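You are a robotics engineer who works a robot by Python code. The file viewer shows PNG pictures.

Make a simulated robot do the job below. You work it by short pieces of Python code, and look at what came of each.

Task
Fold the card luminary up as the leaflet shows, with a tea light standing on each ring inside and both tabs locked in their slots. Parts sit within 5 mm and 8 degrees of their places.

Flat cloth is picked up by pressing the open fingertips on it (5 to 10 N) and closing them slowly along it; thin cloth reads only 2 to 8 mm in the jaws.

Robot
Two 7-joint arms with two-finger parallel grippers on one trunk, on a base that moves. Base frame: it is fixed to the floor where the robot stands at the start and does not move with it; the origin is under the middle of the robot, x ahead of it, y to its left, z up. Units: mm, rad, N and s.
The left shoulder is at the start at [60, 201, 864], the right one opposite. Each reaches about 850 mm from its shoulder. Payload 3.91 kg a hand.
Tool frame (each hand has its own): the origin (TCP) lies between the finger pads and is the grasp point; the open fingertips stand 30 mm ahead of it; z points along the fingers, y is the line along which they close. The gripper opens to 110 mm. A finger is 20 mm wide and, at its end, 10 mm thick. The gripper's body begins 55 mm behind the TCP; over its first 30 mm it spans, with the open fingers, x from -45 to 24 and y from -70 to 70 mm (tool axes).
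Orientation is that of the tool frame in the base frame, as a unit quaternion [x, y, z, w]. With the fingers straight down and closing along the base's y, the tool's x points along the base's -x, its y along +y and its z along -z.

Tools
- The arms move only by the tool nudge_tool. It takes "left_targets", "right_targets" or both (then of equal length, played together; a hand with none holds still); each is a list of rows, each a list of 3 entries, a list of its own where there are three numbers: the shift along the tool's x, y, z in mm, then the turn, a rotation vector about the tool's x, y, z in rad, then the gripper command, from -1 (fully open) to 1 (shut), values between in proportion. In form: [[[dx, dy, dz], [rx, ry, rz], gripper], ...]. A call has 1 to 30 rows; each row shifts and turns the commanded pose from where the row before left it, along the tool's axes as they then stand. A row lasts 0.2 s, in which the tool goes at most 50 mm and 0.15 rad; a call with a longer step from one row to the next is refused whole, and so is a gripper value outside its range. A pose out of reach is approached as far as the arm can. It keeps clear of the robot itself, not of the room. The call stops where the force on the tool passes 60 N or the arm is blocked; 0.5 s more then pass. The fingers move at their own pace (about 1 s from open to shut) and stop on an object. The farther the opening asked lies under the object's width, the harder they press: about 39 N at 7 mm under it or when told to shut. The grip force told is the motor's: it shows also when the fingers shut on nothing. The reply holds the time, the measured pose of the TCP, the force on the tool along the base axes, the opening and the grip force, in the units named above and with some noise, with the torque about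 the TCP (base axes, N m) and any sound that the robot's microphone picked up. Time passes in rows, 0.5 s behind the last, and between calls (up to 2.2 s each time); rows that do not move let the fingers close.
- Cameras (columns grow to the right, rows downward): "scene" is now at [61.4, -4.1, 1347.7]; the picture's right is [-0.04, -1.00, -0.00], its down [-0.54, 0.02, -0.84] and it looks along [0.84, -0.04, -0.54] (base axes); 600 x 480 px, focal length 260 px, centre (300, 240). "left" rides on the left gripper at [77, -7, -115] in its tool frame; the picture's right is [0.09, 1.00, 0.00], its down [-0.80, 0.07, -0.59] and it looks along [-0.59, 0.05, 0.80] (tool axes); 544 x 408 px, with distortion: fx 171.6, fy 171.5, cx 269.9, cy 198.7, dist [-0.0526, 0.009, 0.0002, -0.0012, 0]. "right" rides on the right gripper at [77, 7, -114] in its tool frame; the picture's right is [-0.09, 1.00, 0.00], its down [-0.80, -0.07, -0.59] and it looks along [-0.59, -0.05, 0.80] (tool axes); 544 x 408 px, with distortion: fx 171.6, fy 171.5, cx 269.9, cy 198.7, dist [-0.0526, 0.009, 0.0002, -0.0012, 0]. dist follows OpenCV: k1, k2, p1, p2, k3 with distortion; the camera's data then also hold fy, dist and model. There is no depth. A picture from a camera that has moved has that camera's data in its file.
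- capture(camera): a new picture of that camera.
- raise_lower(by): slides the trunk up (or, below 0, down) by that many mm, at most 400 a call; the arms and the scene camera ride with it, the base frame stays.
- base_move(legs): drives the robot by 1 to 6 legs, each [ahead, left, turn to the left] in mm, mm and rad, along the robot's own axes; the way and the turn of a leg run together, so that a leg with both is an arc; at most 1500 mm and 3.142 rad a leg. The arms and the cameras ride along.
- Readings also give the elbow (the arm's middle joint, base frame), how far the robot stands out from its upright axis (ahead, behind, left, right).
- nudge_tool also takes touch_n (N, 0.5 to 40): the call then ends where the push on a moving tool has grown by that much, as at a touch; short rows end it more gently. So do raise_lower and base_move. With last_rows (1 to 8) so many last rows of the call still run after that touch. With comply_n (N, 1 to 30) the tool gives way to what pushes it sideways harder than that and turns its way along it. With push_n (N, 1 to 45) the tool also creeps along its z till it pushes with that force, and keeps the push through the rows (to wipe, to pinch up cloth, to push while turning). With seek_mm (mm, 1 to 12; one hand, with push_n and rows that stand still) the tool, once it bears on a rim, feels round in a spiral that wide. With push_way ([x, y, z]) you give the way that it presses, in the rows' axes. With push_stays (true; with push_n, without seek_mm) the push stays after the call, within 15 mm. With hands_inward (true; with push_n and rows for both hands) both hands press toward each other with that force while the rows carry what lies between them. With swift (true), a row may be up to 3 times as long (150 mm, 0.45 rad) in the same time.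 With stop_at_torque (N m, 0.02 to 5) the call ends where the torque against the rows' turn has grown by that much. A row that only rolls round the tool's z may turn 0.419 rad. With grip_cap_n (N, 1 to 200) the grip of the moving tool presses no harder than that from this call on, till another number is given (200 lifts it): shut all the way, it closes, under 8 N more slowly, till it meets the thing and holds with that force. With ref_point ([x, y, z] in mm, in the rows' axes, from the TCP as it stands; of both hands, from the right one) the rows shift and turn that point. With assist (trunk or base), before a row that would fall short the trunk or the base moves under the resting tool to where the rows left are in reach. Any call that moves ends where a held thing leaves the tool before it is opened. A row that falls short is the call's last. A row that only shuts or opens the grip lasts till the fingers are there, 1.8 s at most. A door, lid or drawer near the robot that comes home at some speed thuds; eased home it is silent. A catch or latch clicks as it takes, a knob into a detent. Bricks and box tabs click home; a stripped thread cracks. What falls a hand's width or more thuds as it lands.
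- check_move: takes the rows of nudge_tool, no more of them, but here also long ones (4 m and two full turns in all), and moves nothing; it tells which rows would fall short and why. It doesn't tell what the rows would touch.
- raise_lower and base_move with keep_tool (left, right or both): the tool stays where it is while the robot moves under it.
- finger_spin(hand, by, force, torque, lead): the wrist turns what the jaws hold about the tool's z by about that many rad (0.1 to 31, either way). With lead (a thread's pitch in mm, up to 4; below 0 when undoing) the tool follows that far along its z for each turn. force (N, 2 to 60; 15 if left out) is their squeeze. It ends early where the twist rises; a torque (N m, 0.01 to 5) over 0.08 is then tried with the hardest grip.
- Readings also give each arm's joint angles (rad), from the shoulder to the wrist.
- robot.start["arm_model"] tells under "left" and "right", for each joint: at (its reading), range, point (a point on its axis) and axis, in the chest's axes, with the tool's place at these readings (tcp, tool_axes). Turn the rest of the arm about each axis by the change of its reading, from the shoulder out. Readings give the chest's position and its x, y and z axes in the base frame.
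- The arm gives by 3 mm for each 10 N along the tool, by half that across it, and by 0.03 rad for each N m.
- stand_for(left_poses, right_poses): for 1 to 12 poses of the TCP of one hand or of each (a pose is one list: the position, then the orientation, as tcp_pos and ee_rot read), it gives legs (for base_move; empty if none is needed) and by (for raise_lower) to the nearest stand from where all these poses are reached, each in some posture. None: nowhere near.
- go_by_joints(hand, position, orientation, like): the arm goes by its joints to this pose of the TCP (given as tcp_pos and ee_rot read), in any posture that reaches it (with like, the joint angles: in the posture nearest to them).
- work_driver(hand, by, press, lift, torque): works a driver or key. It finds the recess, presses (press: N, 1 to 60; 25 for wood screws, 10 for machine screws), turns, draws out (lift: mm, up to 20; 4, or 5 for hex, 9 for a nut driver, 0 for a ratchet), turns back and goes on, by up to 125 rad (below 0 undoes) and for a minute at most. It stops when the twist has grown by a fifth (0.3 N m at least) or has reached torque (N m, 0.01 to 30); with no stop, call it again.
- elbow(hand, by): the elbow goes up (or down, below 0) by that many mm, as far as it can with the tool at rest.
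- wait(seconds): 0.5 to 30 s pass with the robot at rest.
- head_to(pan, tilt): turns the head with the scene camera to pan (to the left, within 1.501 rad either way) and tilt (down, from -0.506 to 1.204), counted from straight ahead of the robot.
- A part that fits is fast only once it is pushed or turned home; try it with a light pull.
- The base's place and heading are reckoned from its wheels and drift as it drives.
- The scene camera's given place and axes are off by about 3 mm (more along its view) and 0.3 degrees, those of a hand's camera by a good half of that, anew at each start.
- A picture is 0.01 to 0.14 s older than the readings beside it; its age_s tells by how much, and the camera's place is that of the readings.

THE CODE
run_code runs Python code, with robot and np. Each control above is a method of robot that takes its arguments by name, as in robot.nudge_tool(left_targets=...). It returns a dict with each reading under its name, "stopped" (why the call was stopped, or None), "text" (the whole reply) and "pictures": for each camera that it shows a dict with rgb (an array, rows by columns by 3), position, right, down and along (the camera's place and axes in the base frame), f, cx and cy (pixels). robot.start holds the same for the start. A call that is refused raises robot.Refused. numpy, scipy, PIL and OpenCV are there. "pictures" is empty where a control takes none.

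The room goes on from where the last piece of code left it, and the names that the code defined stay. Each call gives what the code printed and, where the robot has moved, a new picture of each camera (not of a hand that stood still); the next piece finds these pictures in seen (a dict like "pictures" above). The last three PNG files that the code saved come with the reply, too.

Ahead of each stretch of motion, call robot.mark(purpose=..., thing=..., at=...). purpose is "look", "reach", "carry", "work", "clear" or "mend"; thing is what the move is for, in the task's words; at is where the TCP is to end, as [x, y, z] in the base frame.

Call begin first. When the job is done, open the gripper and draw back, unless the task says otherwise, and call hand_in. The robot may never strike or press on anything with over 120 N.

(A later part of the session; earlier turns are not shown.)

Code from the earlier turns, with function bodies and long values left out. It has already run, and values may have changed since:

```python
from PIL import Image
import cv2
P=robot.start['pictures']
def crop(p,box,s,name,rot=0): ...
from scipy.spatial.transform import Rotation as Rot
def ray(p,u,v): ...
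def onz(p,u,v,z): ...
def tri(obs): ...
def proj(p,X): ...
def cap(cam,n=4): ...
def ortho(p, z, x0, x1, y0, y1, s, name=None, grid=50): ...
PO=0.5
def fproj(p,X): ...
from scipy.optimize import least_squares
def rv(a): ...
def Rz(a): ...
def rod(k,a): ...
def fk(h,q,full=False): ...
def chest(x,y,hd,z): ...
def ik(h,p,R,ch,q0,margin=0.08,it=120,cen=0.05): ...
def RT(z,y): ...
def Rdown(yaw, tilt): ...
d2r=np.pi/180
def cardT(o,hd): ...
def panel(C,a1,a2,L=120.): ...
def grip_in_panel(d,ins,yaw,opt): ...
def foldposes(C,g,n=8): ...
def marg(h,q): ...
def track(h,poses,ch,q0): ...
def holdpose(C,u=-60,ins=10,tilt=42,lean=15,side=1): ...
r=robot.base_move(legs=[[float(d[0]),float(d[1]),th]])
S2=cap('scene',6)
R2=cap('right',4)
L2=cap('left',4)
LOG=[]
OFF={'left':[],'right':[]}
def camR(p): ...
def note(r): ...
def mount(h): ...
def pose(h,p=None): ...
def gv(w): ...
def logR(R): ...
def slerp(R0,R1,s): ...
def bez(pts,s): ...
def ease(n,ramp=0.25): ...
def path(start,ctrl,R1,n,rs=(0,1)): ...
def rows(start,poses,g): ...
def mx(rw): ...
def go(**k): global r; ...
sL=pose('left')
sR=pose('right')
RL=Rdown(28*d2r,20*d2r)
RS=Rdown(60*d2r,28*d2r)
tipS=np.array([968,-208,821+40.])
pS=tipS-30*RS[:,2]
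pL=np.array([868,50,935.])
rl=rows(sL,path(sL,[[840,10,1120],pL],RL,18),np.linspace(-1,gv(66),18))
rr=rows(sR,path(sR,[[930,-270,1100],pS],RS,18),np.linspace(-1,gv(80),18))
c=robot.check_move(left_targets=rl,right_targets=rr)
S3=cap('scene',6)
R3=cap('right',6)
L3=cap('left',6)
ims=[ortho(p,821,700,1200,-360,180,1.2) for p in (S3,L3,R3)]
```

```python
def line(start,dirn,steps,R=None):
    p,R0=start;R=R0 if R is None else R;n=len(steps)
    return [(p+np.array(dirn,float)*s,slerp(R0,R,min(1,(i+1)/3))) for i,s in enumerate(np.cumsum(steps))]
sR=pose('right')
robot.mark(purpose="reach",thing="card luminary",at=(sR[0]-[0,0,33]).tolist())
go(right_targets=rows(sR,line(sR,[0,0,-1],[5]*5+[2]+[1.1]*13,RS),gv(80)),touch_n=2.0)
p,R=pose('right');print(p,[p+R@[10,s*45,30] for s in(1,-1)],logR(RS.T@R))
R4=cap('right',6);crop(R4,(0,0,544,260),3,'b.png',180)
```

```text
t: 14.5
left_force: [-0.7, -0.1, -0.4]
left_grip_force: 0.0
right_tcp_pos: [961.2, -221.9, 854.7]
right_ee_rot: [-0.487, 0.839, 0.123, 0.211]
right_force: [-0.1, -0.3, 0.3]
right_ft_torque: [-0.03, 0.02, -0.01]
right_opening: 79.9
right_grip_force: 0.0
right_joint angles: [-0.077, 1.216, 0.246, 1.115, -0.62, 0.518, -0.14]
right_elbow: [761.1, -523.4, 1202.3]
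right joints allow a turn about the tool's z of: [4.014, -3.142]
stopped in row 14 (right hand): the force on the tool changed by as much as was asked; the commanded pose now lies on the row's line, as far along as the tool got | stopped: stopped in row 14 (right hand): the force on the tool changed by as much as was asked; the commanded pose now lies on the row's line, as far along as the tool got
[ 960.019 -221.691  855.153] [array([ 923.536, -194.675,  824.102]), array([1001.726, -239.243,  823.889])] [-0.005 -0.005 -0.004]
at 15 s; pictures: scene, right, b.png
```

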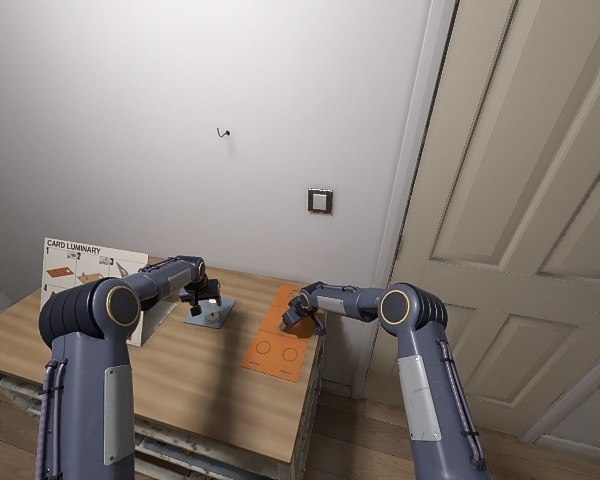

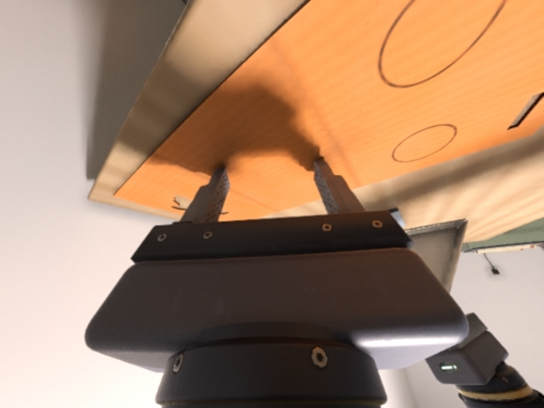

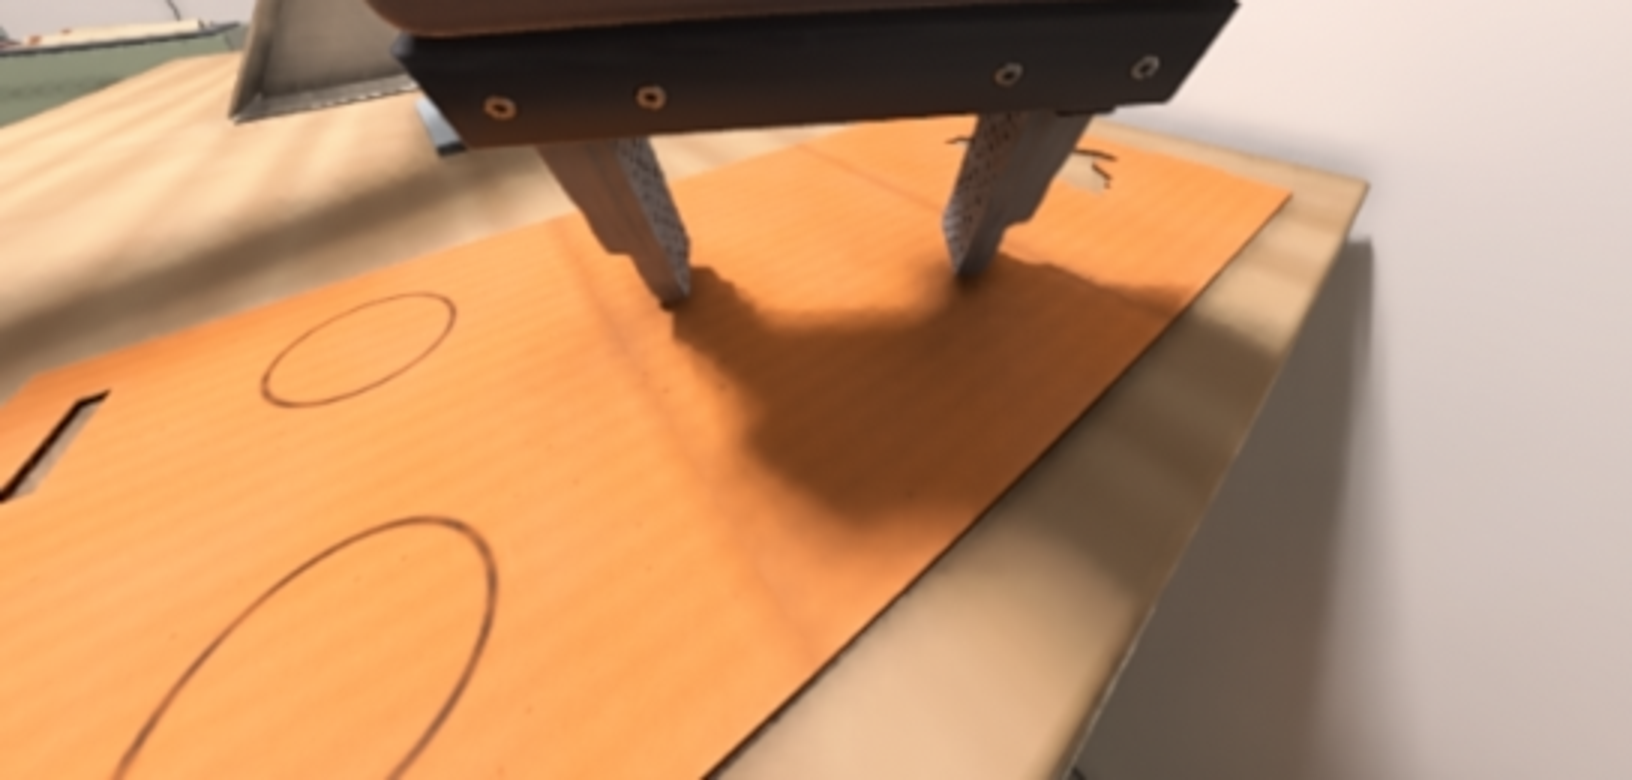

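```python
sR=pose('right');piv=np.array([840,-201,0.])
ps=[(piv+Rz(-13*d2r*s)@(sR[0]-piv)+[0,-3*s,0],Rz(-13*d2r*s)@sR[1]) for s in np.r_[0,0,ease(12)]]
robot.mark(purpose="work",thing="card luminary",at=ps[-1][0].tolist())
go(right_targets=rows(sR,ps,gv(80)),push_n=4,push_way=(sR[1].T@[0,0,-1]).tolist())
print(pose('right')[0]-ps[-1][0])
S5=cap('scene',6);R5=cap('right',6);L5=cap('left',6)
ims=[ortho(p,824,700,1200,-400,0,1.4) for p in (S5,L5,R5)]
Image.fromarray(np.hstack(ims)).save('a.png')
```

```text
t: 17.7
left_force: [0.3, -0.2, -0.2]
left_grip_force: 0.1
right_tcp_pos: [952.4, -250.6, 854.6]
right_ee_rot: [-0.389, 0.887, 0.099, 0.226]
right_force: [0.6, 2.3, 3.9]
right_ft_torque: [0.05, -0.08, 0.06]
right_opening: 79.9
right_grip_force: 0.0
right_joint angles: [-0.182, 1.129, 0.031, 1.281, -0.609, 0.368, 0.178]
right_elbow: [739.1, -511.2, 1235.7]
right joints allow a turn about the tool's z of: [4.014, -3.491] | stopped: None
[0.167 0.583 0.097]
at 18 s; pictures: scene, right, a.png
```

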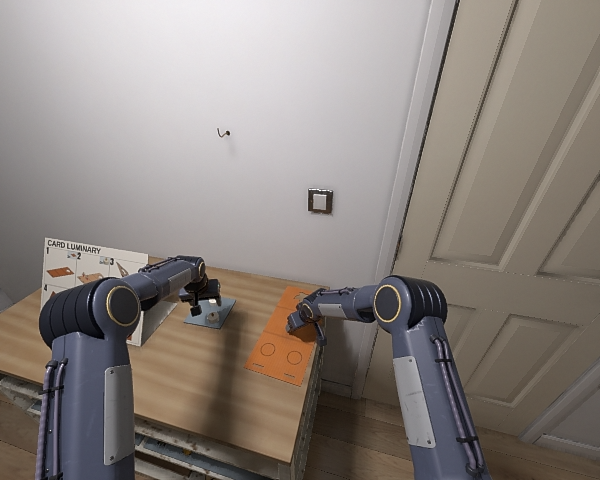

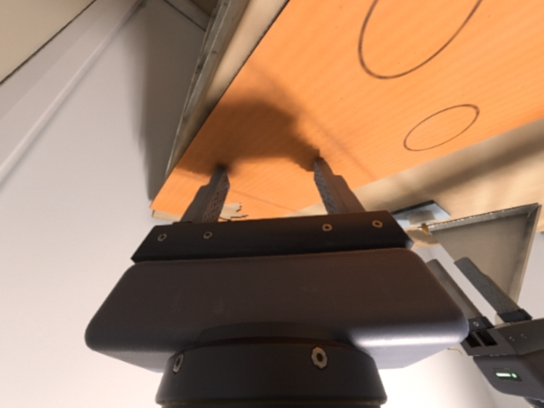

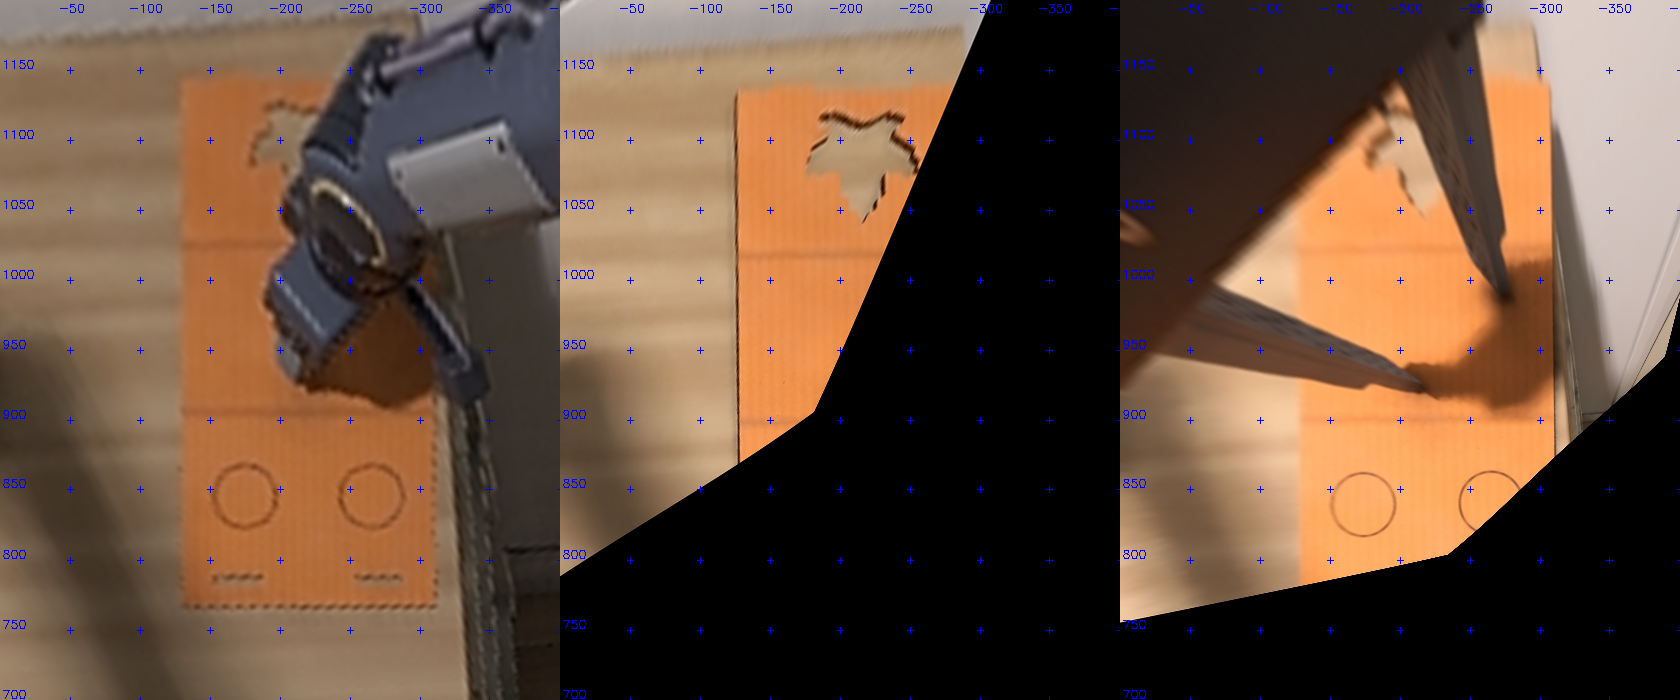

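```python
ZT=824.
ch=(np.mean([l['chest position'] for l in LOG[1:]],0),np.array(r['chest axes']).T)
C=cardT([897,-243,ZT],-1*d2r)
for yaw in (15,20,25,30):
  for opt,q0 in ((1,[0,1.2,0,1,-1.5,-1,0]),(-1,[0,1.2,0,1,1.5,1,0])):
    ps=foldposes(C,grip_in_panel(68,18,yaw*d2r,opt))
    qm,e,a=ik('right',*ps[8],ch,q0)
    qa,wa=track('right',ps[8::-1],ch,qm);qb,wb=track('right',ps[8:],ch,qm)
    print('  ',yaw,opt,ps[0][1][:,0].round(1),qa[-1].round(2),qm.round(2),qb[-1].round(2),round(wa,1),round(wb,1))
```

```text
15 1 [-1.   0.3  0. ] [ 0.36  1.61 -0.01  0.6  -1.61 -1.16  2.34] [ 0.32  1.03  0.06  1.8  -1.67 -1.43 -0.3 ] [ 0.39  1.07  0.13  1.78 -1.84 -0.94 -2.32] 0.0 0.0
   15 -1 [ 1.  -0.3  0. ] [0.42 1.62 0.2  0.6  1.32 1.1  2.35] [ 0.37  1.03  0.13  1.8   1.44  1.38 -0.29] [ 0.7   1.16  0.53  1.78  0.93  0.66 -2.13] 0.0 0.0
   20 1 [-0.9  0.4  0. ] [ 0.38  1.56  0.07  0.75 -1.57 -1.07  2.2 ] [ 0.34  1.09  0.08  1.73 -1.71 -1.5  -0.29] [ 0.32  1.03  0.08  1.76 -1.9  -0.93 -2.23] 0.0 0.0
   20 -1 [ 0.9 -0.4  0. ] [0.45 1.57 0.27 0.75 1.38 0.99 2.21] [ 0.39  1.09  0.15  1.73  1.39  1.45 -0.28] [ 0.68  1.13  0.56  1.76  0.78  0.62 -1.95] 0.0 0.0
   25 1 [-0.9  0.4  0. ] [ 0.41  1.52  0.16  0.87 -1.51 -0.98  2.06] [ 0.36  1.15  0.11  1.66 -1.75 -1.56 -0.27] [ 0.24  1.    0.02  1.74 -1.95 -0.92 -2.13] 0.0 0.0
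   25 -1 [ 0.9 -0.4  0. ] [0.49 1.54 0.35 0.87 1.45 0.89 2.06] [ 0.41  1.15  0.18  1.66  1.34  1.51 -0.26] [ 0.65  1.1   0.57  1.74  0.63  0.61 -1.78] 0.0 0.0
   30 1 [-0.9  0.5  0. ] [ 0.45  1.5   0.26  0.97 -1.43 -0.9   1.9 ] [ 0.37  1.21  0.14  1.59 -1.8  -1.62 -0.25] [ 0.15  0.97 -0.06  1.72 -2.   -0.94 -2.04] 0.0 0.0
   30 -1 [ 0.9 -0.5  0. ] [0.53 1.54 0.45 0.97 1.54 0.8  1.89] [ 0.42  1.22  0.21  1.59  1.3   1.57 -0.24] [ 0.61  1.08  0.57  1.72  0.48  0.61 -1.6 ] 0.0 0.0
at 18 s; pictures: none, as the robot has not moved
```

```python
sR=pose('right')
ps=[(sR[0]+np.array([-3,-24,0])*s,Rz(-2*d2r*s)@sR[1]) for s in ease(8)]
robot.mark(purpose="work",thing="card luminary",at=ps[-1][0].tolist())
go(right_targets=rows(sR,ps,gv(80)),push_n=4,push_way=(sR[1].T@[0,0,-1]).tolist())
print(pose('right')[0]-ps[-1][0])
S6=cap('scene',6);R6=cap('right',6);L6=cap('left',6)
ims=[ortho(p,824,700,1200,-400,0,1.4) for p in (S6,L6,R6)]
Image.fromarray(np.hstack(ims)).save('a.png')
crop(L6,(230,100,310,200),12,'b.png')
crop(L2,(280,168,330,212),20,'c.png')
```

```text
t: 19.6
left_force: [0.3, -0.4, 0.5]
left_grip_force: 0.1
right_tcp_pos: [949.8, -275.2, 853.7]
right_ee_rot: [-0.373, 0.894, 0.095, 0.227]
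right_force: [-0.5, 0.7, 2.8]
right_ft_torque: [0.06, -0.03, 0.03]
right_opening: 79.9
right_grip_force: 0.0
right_joint angles: [-0.18, 1.082, -0.014, 1.367, -0.609, 0.314, 0.216]
right_elbow: [734.4, -519.1, 1249.2]
right joints allow a turn about the tool's z of: [4.014, -3.491] | stopped: None
[ 0.736 -1.057 -1.466]
at 20 s; pictures: scene, right, a.png, b.png, c.png
```

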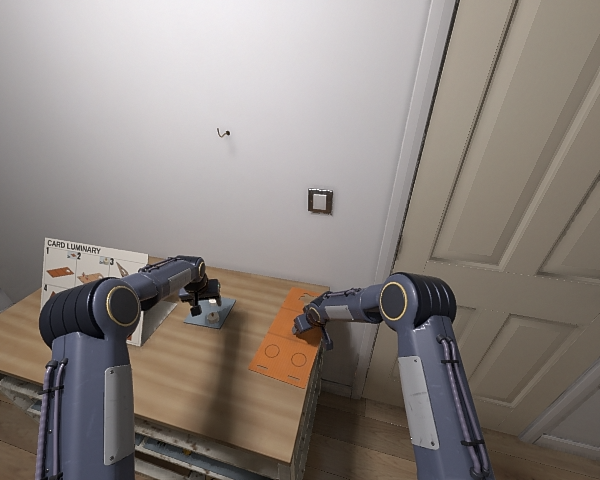

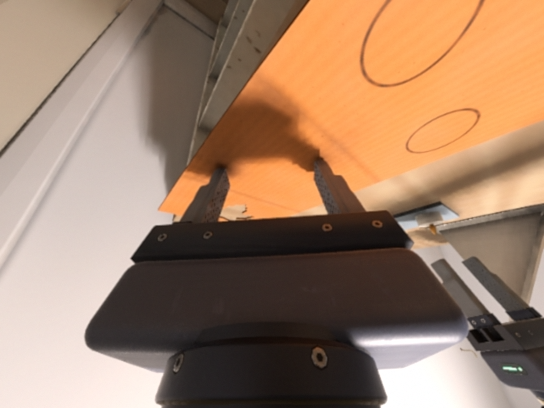

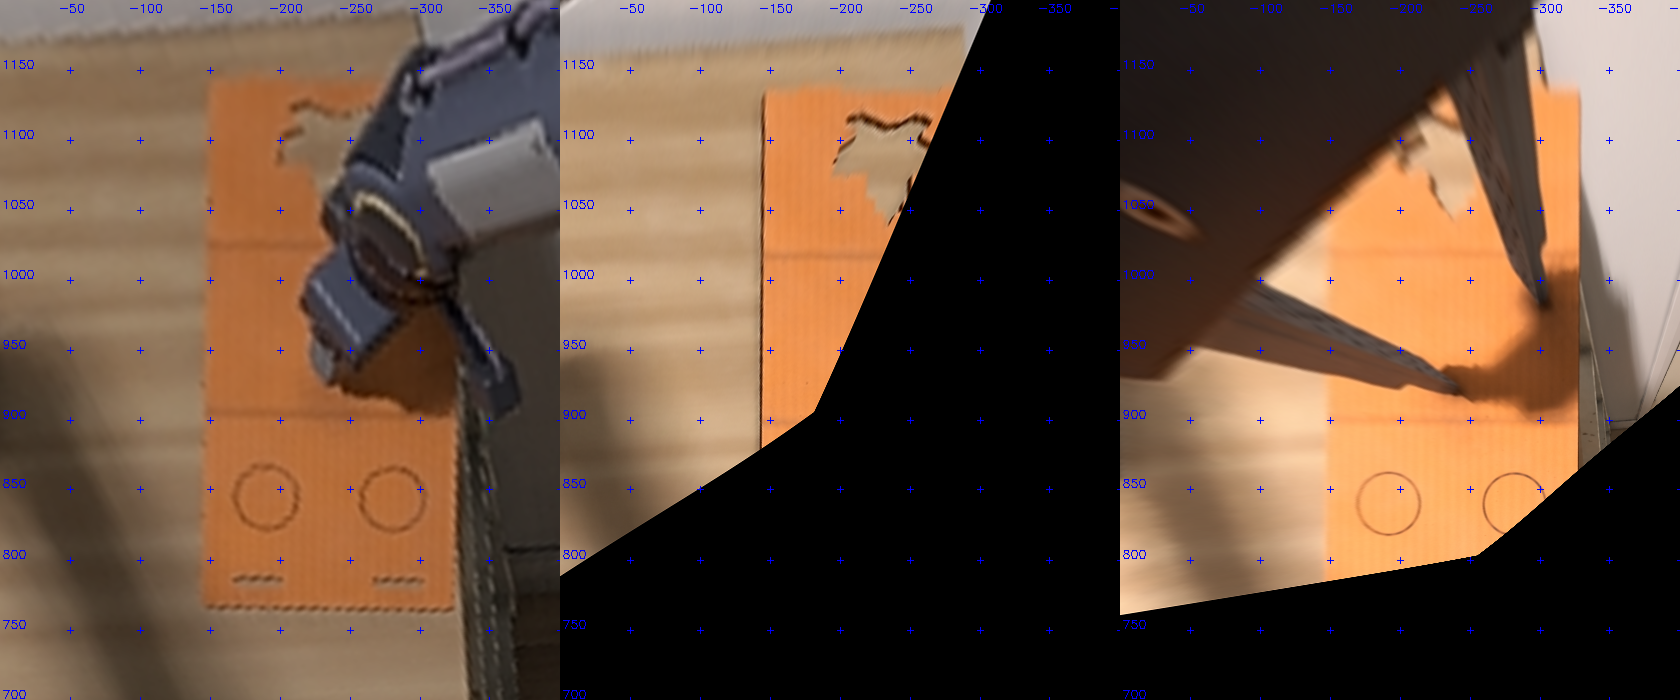

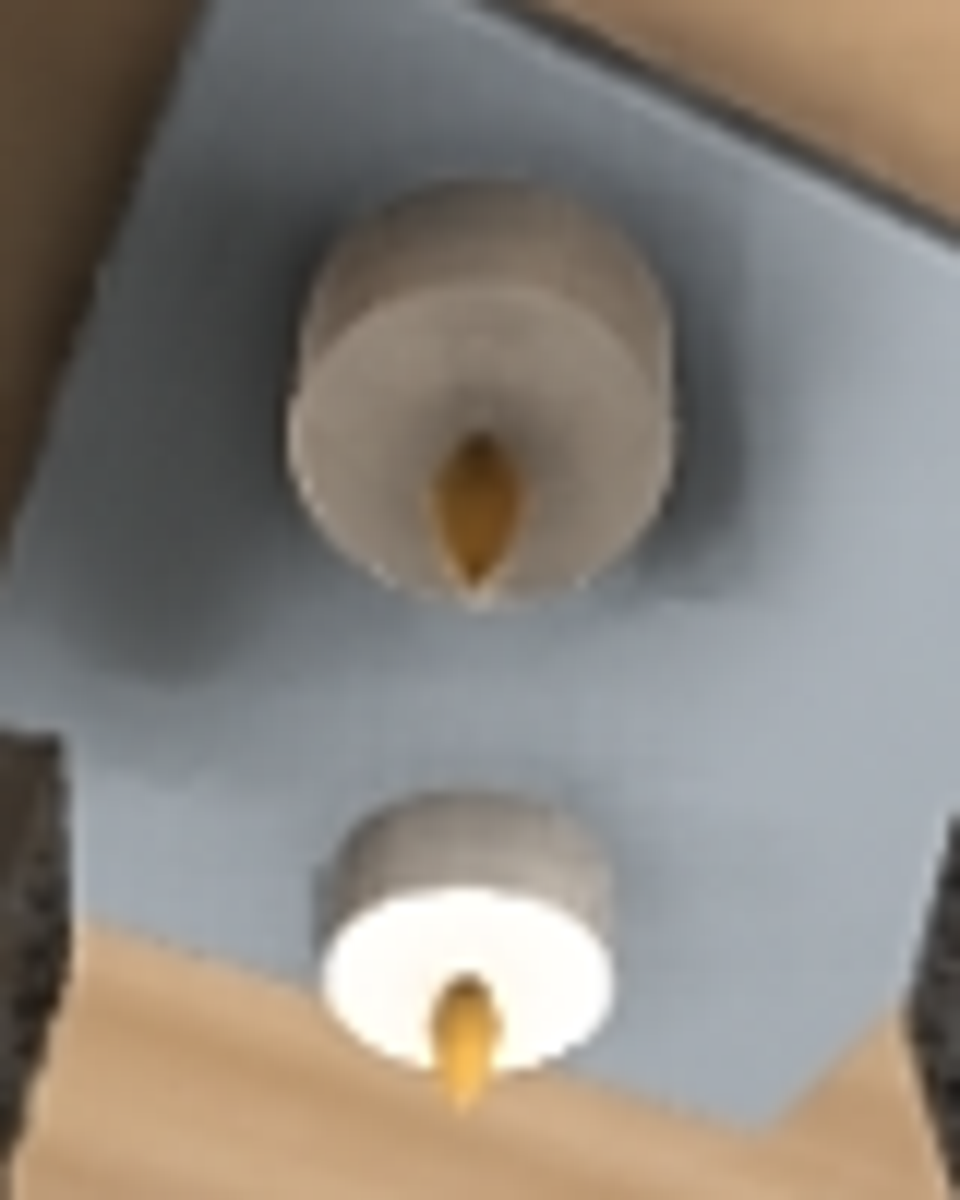

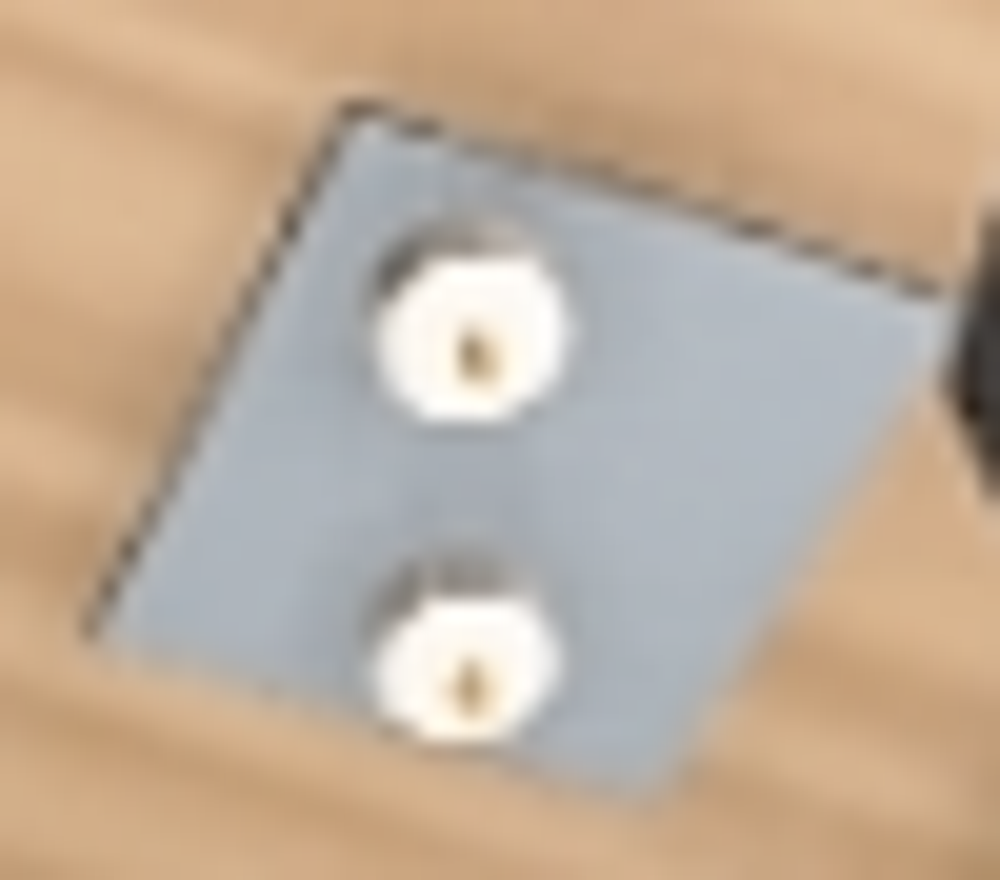

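```python
from scipy.ndimage import map_coordinates, gaussian_filter1d
CAL={k:np.zeros(6) for k in('scene','left','right')}
def cal(p,cam,c=None):
    c=CAL[cam] if c is None else c
    q=dict(p);R=camR(p);q['position']=p['position']+R@c[:3];R=R@rv(c[3:]);q['right'],q['down'],q['along']=R.T;return q
def samp(p,X):
    uv=fproj(p,X)-PO
    return np.stack([map_coordinates(p['rgb'][...,i].astype(float),[uv[:,1],uv[:,0]],order=1,cval=np.nan) for i in range(3)],1),uv+PO
def orange(c): return (c[...,0]-c[...,2])/(c[...,0]+c[...,2]+1)
G=dict(hw=90.,uf=-140.,L1=120.,L2=118.,ur=-60.,vr=45.,rr=22.5)
def feats(G):
    F=[]
    for s in(1,-1):
        for a in np.arange(0,6.28,0.26): n=np.array([np.cos(a),np.sin(a),0]);F.append(('line',np.array([G['ur'],s*G['vr'],0])+G['rr']*n,n))
        for u in np.arange(-130,235,12): F.append(('edge',np.array([u,s*G['hw'],0]),np.array([0,s,0.])))
    for v in np.arange(-80,81,10):
        F.append(('line',np.array([0,v,0.]),np.array([1.,0,0])));F.append(('line',np.array([G['L1'],v,0.]),np.array([1.,0,0])))
        F.append(('edge',np.array([G['uf'],v,0.]),np.array([-1.,0,0])))
    for v in (-82,-75,-20,-10,0,10,20,75,82): F.append(('edge',np.array([G['L1']+G['L2'],v,0.]),np.array([1.,0,0])))
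    return F
def detect(p,cp,z,w=6):
    R=Rz(cp[2]);o=np.array([cp[0],cp[1],z]);out=[];t=np.arange(-w-6,w+6.01,0.25)
    for i,(k,x,n) in enumerate(feats(G)):
        X=o+R@x;N=R@n;T=np.cross([0,0,1],N)
        c=np.mean([samp(p,X+t[:,None]*N+T*j)[0] for j in ((-1,0,1) if i<120 and k=='line' else (-3,-1.5,0,1.5,3))],0)
        if np.isnan(c).any(): continue
        og=orange(c);m=np.abs(t)<=w
        if k=='line':
            if og.min()<0.25 or og[[0,-1]].min()<0.33: continue
            g=c[:,0]+c[:,1];d=(gaussian_filter1d(g,12)-gaussian_filter1d(g,2))/g.mean()
            j=np.argmax(np.where(m,d,-1))
            if d[j]<0.008 or abs(t[j])>w-.3: continue
        else:
            if og[:12].mean()<0.36 or og[-12:].mean()>og[:12].mean()-0.13: continue
            g=c[:,0]-c[:,2];d=-gaussian_filter1d(g,4,order=1);j=np.argmax(np.where(m,d,-1))
            if abs(t[j])>w-.3: continue
        uv=fproj(p,[X+t[j]*N,X+t[j]*N+T]);tt=uv[1]-uv[0];tt/=np.linalg.norm(tt)
        out.append((i,*uv[0],-tt[1],tt[0]))
    return np.array(out)
VIEWS=[(S2,'scene',0),(L2,'left',0),(R2,'right',0),(L3,'left',0),(R3,'right',0),(R4,'right',0),(S5,'scene',1),(L5,'left',1),(R5,'right',1),(S6,'scene',2),(L6,'left',2),(R6,'right',2)]
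CP=[np.array([903,-199,0.04]),np.array([901,-219,0.005]),np.array([901,-236,-0.005])];ZT=823.7
GK=list(G)
def bundle(w=6):
    global ZT,CP
    D=[detect(cal(p,c),CP[k],ZT,w) for p,c,k in VIEWS]
    x0=np.r_[CAL['scene'],CAL['left'],CAL['right'],ZT,[G[k] for k in GK],np.ravel(CP),np.zeros(3*len(VIEWS))]
    def res(x,split=False):
        cs=dict(scene=x[:6],left=x[6:12],right=x[12:18]);g=dict(zip(GK,x[19:26]));cp=x[26:26+3*len(CP)].reshape(-1,3);dv=x[26+3*len(CP):].reshape(-1,3)
        FX=np.array([f[1] for f in feats(g)]);o=[]
        for (p,c,k),d,e in zip(VIEWS,D,dv):
            if len(d)==0: continue
            X=FX[d[:,0].astype(int)]@Rz(cp[k,2]).T+[cp[k,0],cp[k,1],x[18]]+e
            rr=((fproj(cal(p,c,cs[c]),X)-d[:,1:3])*d[:,3:5]).sum(1)
            o.append(rr if split else np.sign(rr)*np.sqrt(np.log1p((rr/0.5)**2))*0.8)
        if split: return o
        return np.concatenate(o+[x[:6]/[3,3,5,.005,.005,.005],x[6:12]/[1.7,1.7,2.5,.004,.004,.004],x[12:18]/[1.7,1.7,2.5,.004,.004,.004],[(x[18]-823.7)/0.8],dv.ravel()/0.5])
    s=least_squares(res,x0,x_scale='jac');x=s.x
    CAL.update(scene=x[:6],left=x[6:12],right=x[12:18]);ZT=x[18];G.update(zip(GK,x[19:26]));n=len(CP);CP=list(x[26:26+3*n].reshape(-1,3))
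    return [(len(o),round(float(np.median(abs(o))),2)) for o in res(x,True)],x[26+3*n:].reshape(-1,3)
bundle(8);bundle(4);print(bundle(3))
print(CAL,ZT,{k:round(v,1) for k,v in G.items()},CP)
```

```text
([(172, 0.11), (171, 0.1), (144, 0.11), (47, 0.06), (127, 0.14), (112, 0.15), (142, 0.1), (39, 0.01), (110, 0.09), (143, 0.1), (35, 0.05), (109, 0.08)], array([[ 0.082, -0.06 , -0.001],
       [ 0.136, -0.042,  0.133],
       [ 0.1  ,  0.172,  0.02 ],
       [-0.039, -0.018, -0.077],
       [-0.299,  0.491, -0.639],
       [ 0.019, -0.543,  0.497],
       [ 0.129, -0.087,  0.026],
       [-0.05 , -0.018,  0.013],
       [-0.079,  0.105,  0.688],
       [-0.192,  0.18 ,  0.007],
       [-0.134,  0.147, -0.168],
       [ 0.326, -0.327, -0.597]]))
{'scene': array([ 0.917,  1.501, -0.664, -0.001, -0.004, -0.004]), 'left': array([-1.43 ,  1.098,  0.676,  0.002, -0.   , -0.002]), 'right': array([-0.156, -0.297,  1.243,  0.   , -0.003, -0.001])} 823.4509222174202 {'hw': np.float64(90.0), 'uf': np.float64(-137.7), 'L1': np.float64(119.8), 'L2': np.float64(118.2), 'ur': np.float64(-59.7), 'vr': np.float64(45.0), 'rr': np.float64(22.1)} [array([ 905.046, -201.261,    0.049]), array([ 901.329, -220.021,    0.009]), array([ 900.368, -236.525,   -0.008])]
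at 20 s; pictures: none, as the robot has not moved
```

```python
def fitcirc(obs,x0):
    def res(x):
        o=[]
        for p,uvs,w in obs:
            for u,v in uvs: o.append(w*(np.linalg.norm(onz(p,u,v,x[2])[:2]-x[:2])-x[3]))
        return o
    s=least_squares(res,x0);return s.x,np.abs(s.fun).max()
def px(l,o,s): return [(o[0]+a/s,o[1]+b/s) for a,b in l]
l6=cal(L6,'left');l2=cal(L2,'left');s2=cal(S2,'scene')
TA=fitcirc([(l6,px([(289,430),(676,435),(482,283),(480,607),(340,325),(630,333),(345,552),(615,556)],(230,100),12),1),(l2,px([(375,337),(570,332),(472,250),(465,425)],(280,168),20),.5)],[880,60,843,19])
TB=fitcirc([(l6,px([(324,975),(614,980),(470,886),(420,1066),(520,1067)],(230,100),12),1),(l2,px([(373,675),(559,662),(468,592),(455,745)],(280,168),20),.5)],[955,100,843,19])
print(TA,TB)
print(tri([(l6,230+476/12,100+594/12),(l2,280+482/20,168+378/20),(s2,160+314/6,260+314/6)]))
print(onz(s2,160+315.5/6,260+335/6,TA[0][2]),onz(s2,160+324/6,260+237/6,TB[0][2]))
for T,uv in((TA[0],(485,176)),(TB[0],(472,790))):
    for z in (822,824,826,828): print(z,np.linalg.norm(onz(l6,230+uv[0]/12,100+uv[1]/12,z)[:2]-T[:2]).round(1),end='; ')
    print()
ims=[ortho(cal(R3,'right'),ZT,755,815,-190,-100,8,grid=10),ortho(cal(R3,'right'),ZT,1110,1170,-290,-200,8,grid=10)]
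Image.fromarray(np.hstack(ims)).save('a.png')
ortho(cal(R3,'right'),ZT-2,880,1200,-360,-240,3.5,'b.png',grid=20);
```

```text
(array([887.813,  58.072, 840.549,  19.785]), np.float64(0.6825643058851583)) (array([957.05 , 100.584, 844.248,  19.6  ]), np.float64(0.7003110066376781))
(array([884.886,  54.626, 864.958]), [2.2, 2.0, 1.4])
[889.819  60.592 840.549] [956.709  99.663 844.248]
822 19.3; 824 20.4; 826 21.6; 828 22.7; 
822 13.8; 824 15.8; 826 17.9; 828 19.9;
at 20 s; pictures: a.png, b.png
```

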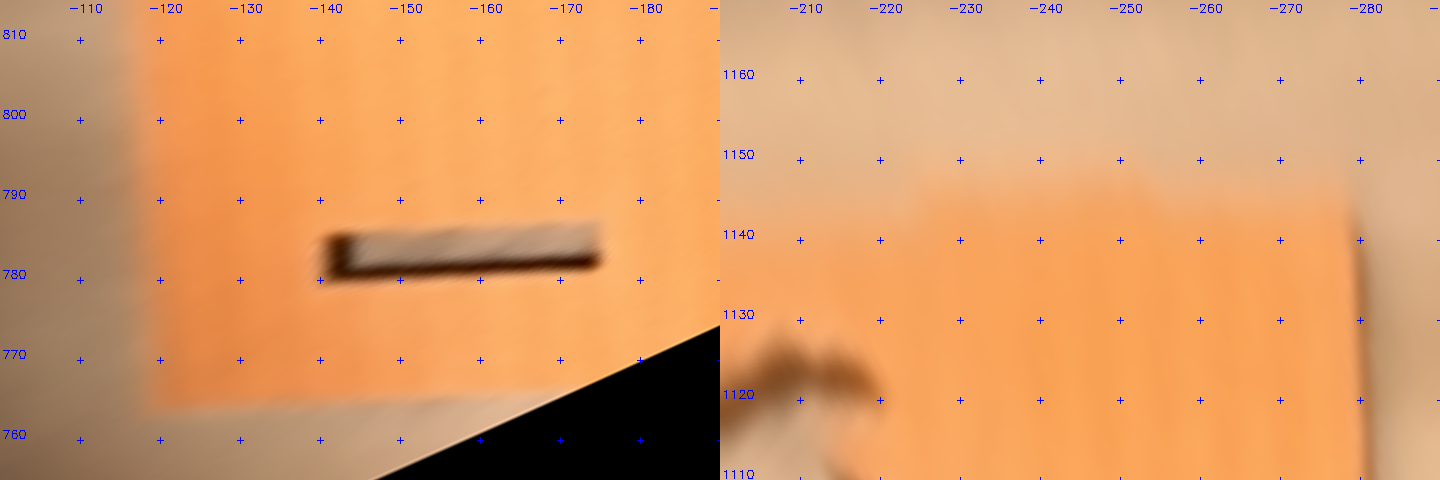

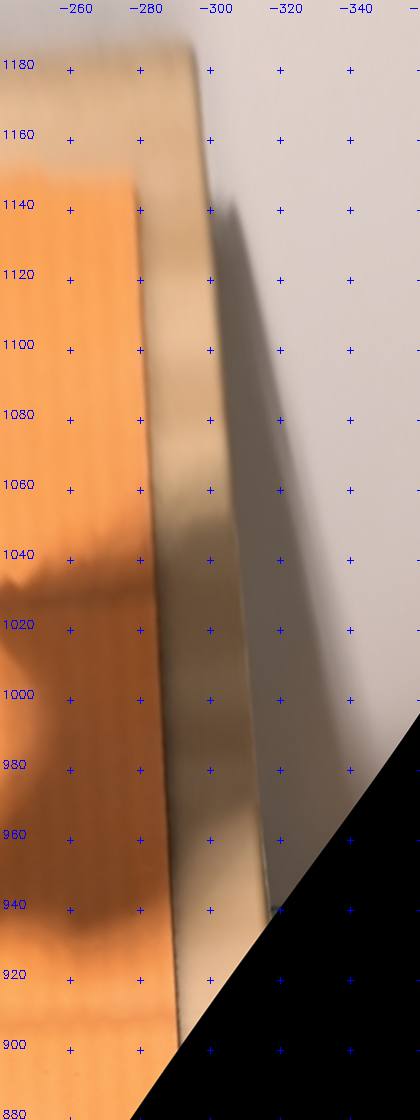

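```python
TH=2.0
def Cnow(): return cardT([CP[-1][0],CP[-1][1],ZT-TH/2],CP[-1][2])
C=Cnow();GY=20*d2r
gp=grip_in_panel(70,15.5,GY,1)
pP,RP=foldposes(C,gp)[0];pPre=pP-45*RP[:,2]
print(pP,pPre,[pP+RP@[s*10,0,30] for s in(1,-1)])
qPre,e,a=ik('right',pPre,RP,ch,[0.38,1.5,0.07,0.85,-1.57,-1.07,2.2]);print(qPre,e,a)
HP=np.array([[x,y,30] for x in(-10,10) for y in(-26,26)]+[[x,y,-55] for x in(-45,24) for y in(-70,70)]+[[x,y,z] for x in(-45,35) for y in(-80,80) for z in(-85,-120)]+[[105,y,z] for y in(-25,35) for z in(-95,-145)])
sR=pose('right');qR=np.array(r['right_joint angles'])
for pl,tl in (([975,-350,900],35),([990,-370,900],42)):
    q1,e,a=ik('right',pl,Rdown(45*d2r,tl*d2r),ch,qR,cen=0);print(q1)
    for s in np.linspace(0,1,9):
        p,R,pts,_=fk('right',q1+(qPre-q1)*s,True);p=ch[0]+ch[1]@p;R=ch[1]@R;X=p+HP@R.T
        ed=X[:,1]-(-303.7+(X[:,0]-1088)*0.078)
        print(round(s,2),p.round(),'maxx',X[:,0].max().round(),'clear',np.maximum(-ed-25,X[:,2]-824).min().round(),'elbow',(ch[0]+ch[1]@pts[3]).round())
```

```text
[1079.242 -340.716  822.451] [1063.498 -382.872  822.451] [array([1080.37 , -309.113,  822.451]), array([1099.106, -316.111,  822.451])]
[ 0.435  1.506  0.04   0.832 -1.57  -1.135  2.173] 0.0016177740113463416 4.3453142259333e-06
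[ 0.023  0.895  0.079  1.522 -0.64   0.212  0.082]
0.0 [ 975. -350.  900.] maxx 1028.0 clear 46.0 elbow [ 734. -599. 1280.]
0.12 [1020. -348.  894.] maxx 1061.0 clear 38.0 elbow [ 750. -600. 1256.]
0.25 [1056. -348.  888.] maxx 1093.0 clear 32.0 elbow [ 764. -602. 1230.]
0.38 [1082. -350.  883.] maxx 1119.0 clear 25.0 elbow [ 776. -607. 1202.]
0.5 [1098. -353.  876.] maxx 1134.0 clear 22.0 elbow [ 785. -612. 1174.]
0.62 [1104. -357.  867.] maxx 1138.0 clear 19.0 elbow [ 792. -619. 1145.]
0.75 [1099. -363.  855.] maxx 1131.0 clear 17.0 elbow [ 796. -626. 1115.]
0.88 [1086. -372.  840.] maxx 1112.0 clear 17.0 elbow [ 797. -634. 1085.]
1.0 [1063. -383.  822.] maxx 1086.0 clear 21.0 elbow [ 796. -642. 1055.]
[ 0.119  0.884  0.106  1.568 -0.715  0.046  0.084]
0.0 [ 990. -370.  900.] maxx 1037.0 clear 47.0 elbow [ 739. -623. 1274.]
0.12 [1029. -367.  895.] maxx 1067.0 clear 44.0 elbow [ 754. -622. 1250.]
0.25 [1060. -366.  891.] maxx 1097.0 clear 41.0 elbow [ 767. -623. 1225.]
0.38 [1082. -366.  885.] maxx 1119.0 clear 38.0 elbow [ 778. -624. 1198.]
0.5 [1095. -367.  878.] maxx 1131.0 clear 33.0 elbow [ 786. -627. 1171.]
0.62 [1099. -369.  868.] maxx 1133.0 clear 28.0 elbow [ 792. -630. 1142.]
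0.75 [1095. -372.  856.] maxx 1126.0 clear 23.0 elbow [ 796. -634. 1114.]
0.88 [1083. -376.  841.] maxx 1109.0 clear 21.0 elbow [ 797. -638. 1085.]
1.0 [1063. -383.  822.] maxx 1086.0 clear 21.0 elbow [ 796. -642. 1055.]
at 20 s; pictures: none, as the robot has not moved
```

```python
sR=pose('right');pl=np.array([992,-376,900.])
robot.mark(purpose="clear",thing="card luminary",at=pl.tolist())
ps=path(sR,[sR[0]+[0,-3,42],pl],Rdown(47*d2r,44*d2r),7,rs=(0.15,1))
rr=rows(sR,ps,[gv(80)]*2+list(np.linspace(gv(70),gv(26),5)));print(mx(rr))
go(right_targets=rr)
pPre=pP-50*RP[:,2]
qPre,e,a=ik('right',pPre,RP,ch,qPre,cen=0)
robot.mark(purpose="reach",thing="card luminary's star panel",at=pPre.tolist())
r=robot.go_by_joints(hand='right',position=pPre.tolist(),orientation=Rot.from_matrix(RP).as_quat().tolist(),like=qPre.tolist());note(r);print(r['text'])
print(pose('right')[0]-pPre,logR(RP.T@pose('right')[1]))
S7=cap('scene',6);R7=cap('right',6);L7=cap('left',6)
crop(R7,(100,0,444,260),3,'b.png',-90)
```

```text
(np.float64(30.7), np.float64(0.054))
t: 21.6
left_force: [0.2, 0.5, 0.3]
left_grip_force: 0.1
right_tcp_pos: [993.2, -373.9, 900.1]
right_ee_rot: [-0.371, 0.852, 0.148, 0.339]
right_force: [0.3, 0.2, -0.6]
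right_ft_torque: [-0.01, 0.01, 0.02]
right_opening: 26.4
right_grip_force: 0.1
right_joint angles: [0.19, 0.885, 0.176, 1.574, -0.71, 0.038, -0.002]
right_elbow: [740.7, -641.8, 1270.4]
right joints allow a turn about the tool's z of: [5.061, -3.665] | stopped: None
t: 25.1
left_tcp_pos: [868.4, 49.1, 936.9]
left_ee_rot: [-0.237, 0.956, 0.041, 0.17]
left_force: [0.4, -0.2, -0.2]
left_ft_torque: [-0.02, -0.01, 0.02]
left_opening: 65.7
left_grip_force: 0.0
left_joint angles: [0.044, 0.925, -0.086, 1.094, -0.394, 0.763, 0.215]
left_elbow: [537.9, -74.4, 1268.9]
right_tcp_pos: [1062.2, -388.9, 822.4]
right_ee_rot: [0.125, 0.697, 0.694, 0.127]
right_force: [0.0, -0.3, 0.2]
right_ft_torque: [0.0, 0.0, -0.01]
right_opening: 26.4
right_grip_force: 0.0
right_joint angles: [0.431, 1.491, 0.014, 0.859, -1.546, -1.148, 2.157]
right_elbow: [795.4, -645.4, 1061.3]
trunk travel left (down, up): [-527.0, 63.0]
robot x, y, heading: [330.3, -453.4, 0.37]
stands out: [735.0, 287.0, 344.0, 415.0]
chest position: [334.3, -452.8, 1082.3]
chest axes: [[0.9343, 0.3565, -0.003], [-0.3565, 0.9343, 0.0002], [0.0029, 0.0009, 1.0]]
head pan, tilt: [-0.044, 0.565]
[-0.088  1.107 -0.361] [ 0.002 -0.001 -0.003]
at 25 s; pictures: scene, right, b.png
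```

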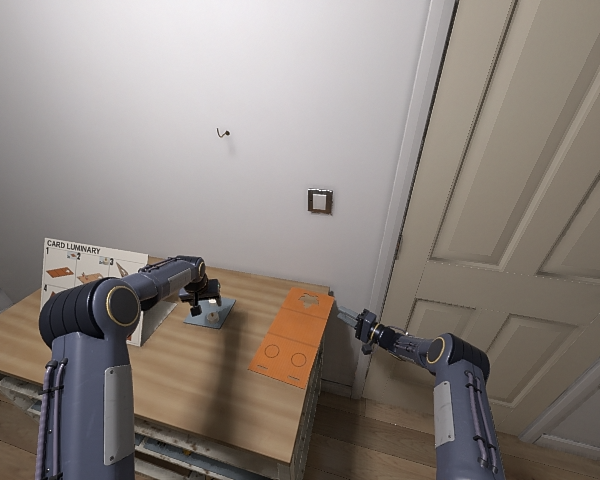

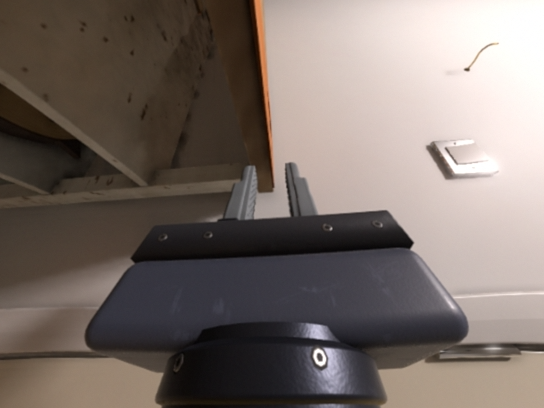

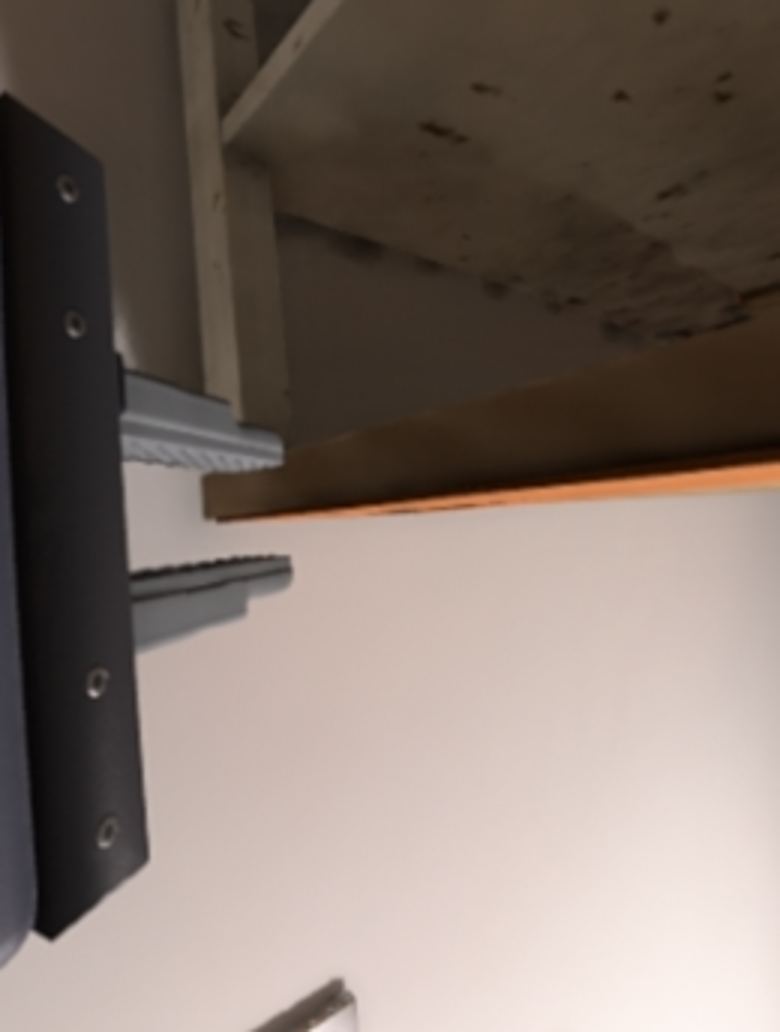

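```python
cmdR=(pPre,RP)
sL=(pose('left')[0],RL)
def tcp_for(axis_xy,zbot,R,clear=3.5):
    # lowest fingertip edge 'clear' over the light's foot; finger's centre line meets the axis 12 mm up
    st=np.sqrt(1-R[2,2]**2);ztip=zbot+clear+10*st
    a=np.array([axis_xy[0],axis_xy[1],zbot+12.]);tip=a+R[:,2]*(ztip-a[2])/R[2,2]
    return tip-30*R[:,2]
pA=tcp_for([886.7,57.5],825.5,RL)
robot.mark(purpose="reach",thing="tea light",at=pA.tolist())
rl=rows(sL,path(sL,[pA+[0,0,35],pA],RL,7),np.linspace(gv(66),gv(56),7));print(mx(rl))
go(left_targets=rl);cmdL=(pA,RL)
print(pose('left')[0]-pA)
L8=cap('left',6)
def circ(c,z,rad,n=40): a=np.linspace(0,2*np.pi,n);return np.stack([c[0]+rad*np.cos(a),c[1]+rad*np.sin(a),np.full(n,z)],1)
def over(p,cam,box,s,name,curves,rot=0,dots=True):
    q=cal(p,cam);im=np.array(Image.fromarray(p['rgb']).crop(box).resize((int((box[2]-box[0])*s),int((box[3]-box[1])*s)),Image.BICUBIC))
    cols=[(0,255,0),(0,120,255),(255,0,255),(0,255,255)]
    for i,X in enumerate(curves):
        for u,v in (fproj(q,X)-box[:2])*s:
            if abs(u)<1e4 and abs(v)<1e4: cv2.circle(im,(int(u),int(v)),1,cols[i%4],-1)
    im=Image.fromarray(im)
    if rot: im=im.rotate(rot,expand=True)
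    im.save(name)
def tips(h,w):
    p,R=pose(h);return np.array([p+R@[x,s*w/2,z] for s in(1,-1) for x,z in [(x,30) for x in np.linspace(-10,10,9)]+[(x,z) for x in(-10,10) for z in range(10,30,3)]])
over(L8,'left',(200,120,340,220),8,'a.png',[circ([886.7,57.5],843,19),circ([886.7,57.5],825.5,19),tips('left',r['left_opening'])])
```

```text
(np.float64(14.0), np.float64(0.0))
t: 26.9
left_tcp_pos: [880.1, 52.1, 862.5]
left_ee_rot: [-0.237, 0.955, 0.042, 0.171]
left_force: [0.6, -0.2, -0.5]
left_ft_torque: [0.02, 0.0, -0.02]
left_opening: 55.9
left_grip_force: 0.0
left_joint angles: [0.084, 1.084, -0.099, 1.033, -0.396, 0.651, 0.218]
left_elbow: [563.6, -66.3, 1225.6]
right_force: [0.1, 1.5, 0.5]
right_grip_force: 0.1
left joints allow a turn about the tool's z of: [3.491, -3.316] | stopped: None
[ 0.848 -0.524  0.666]
at 27 s; pictures: scene, left, a.png
```

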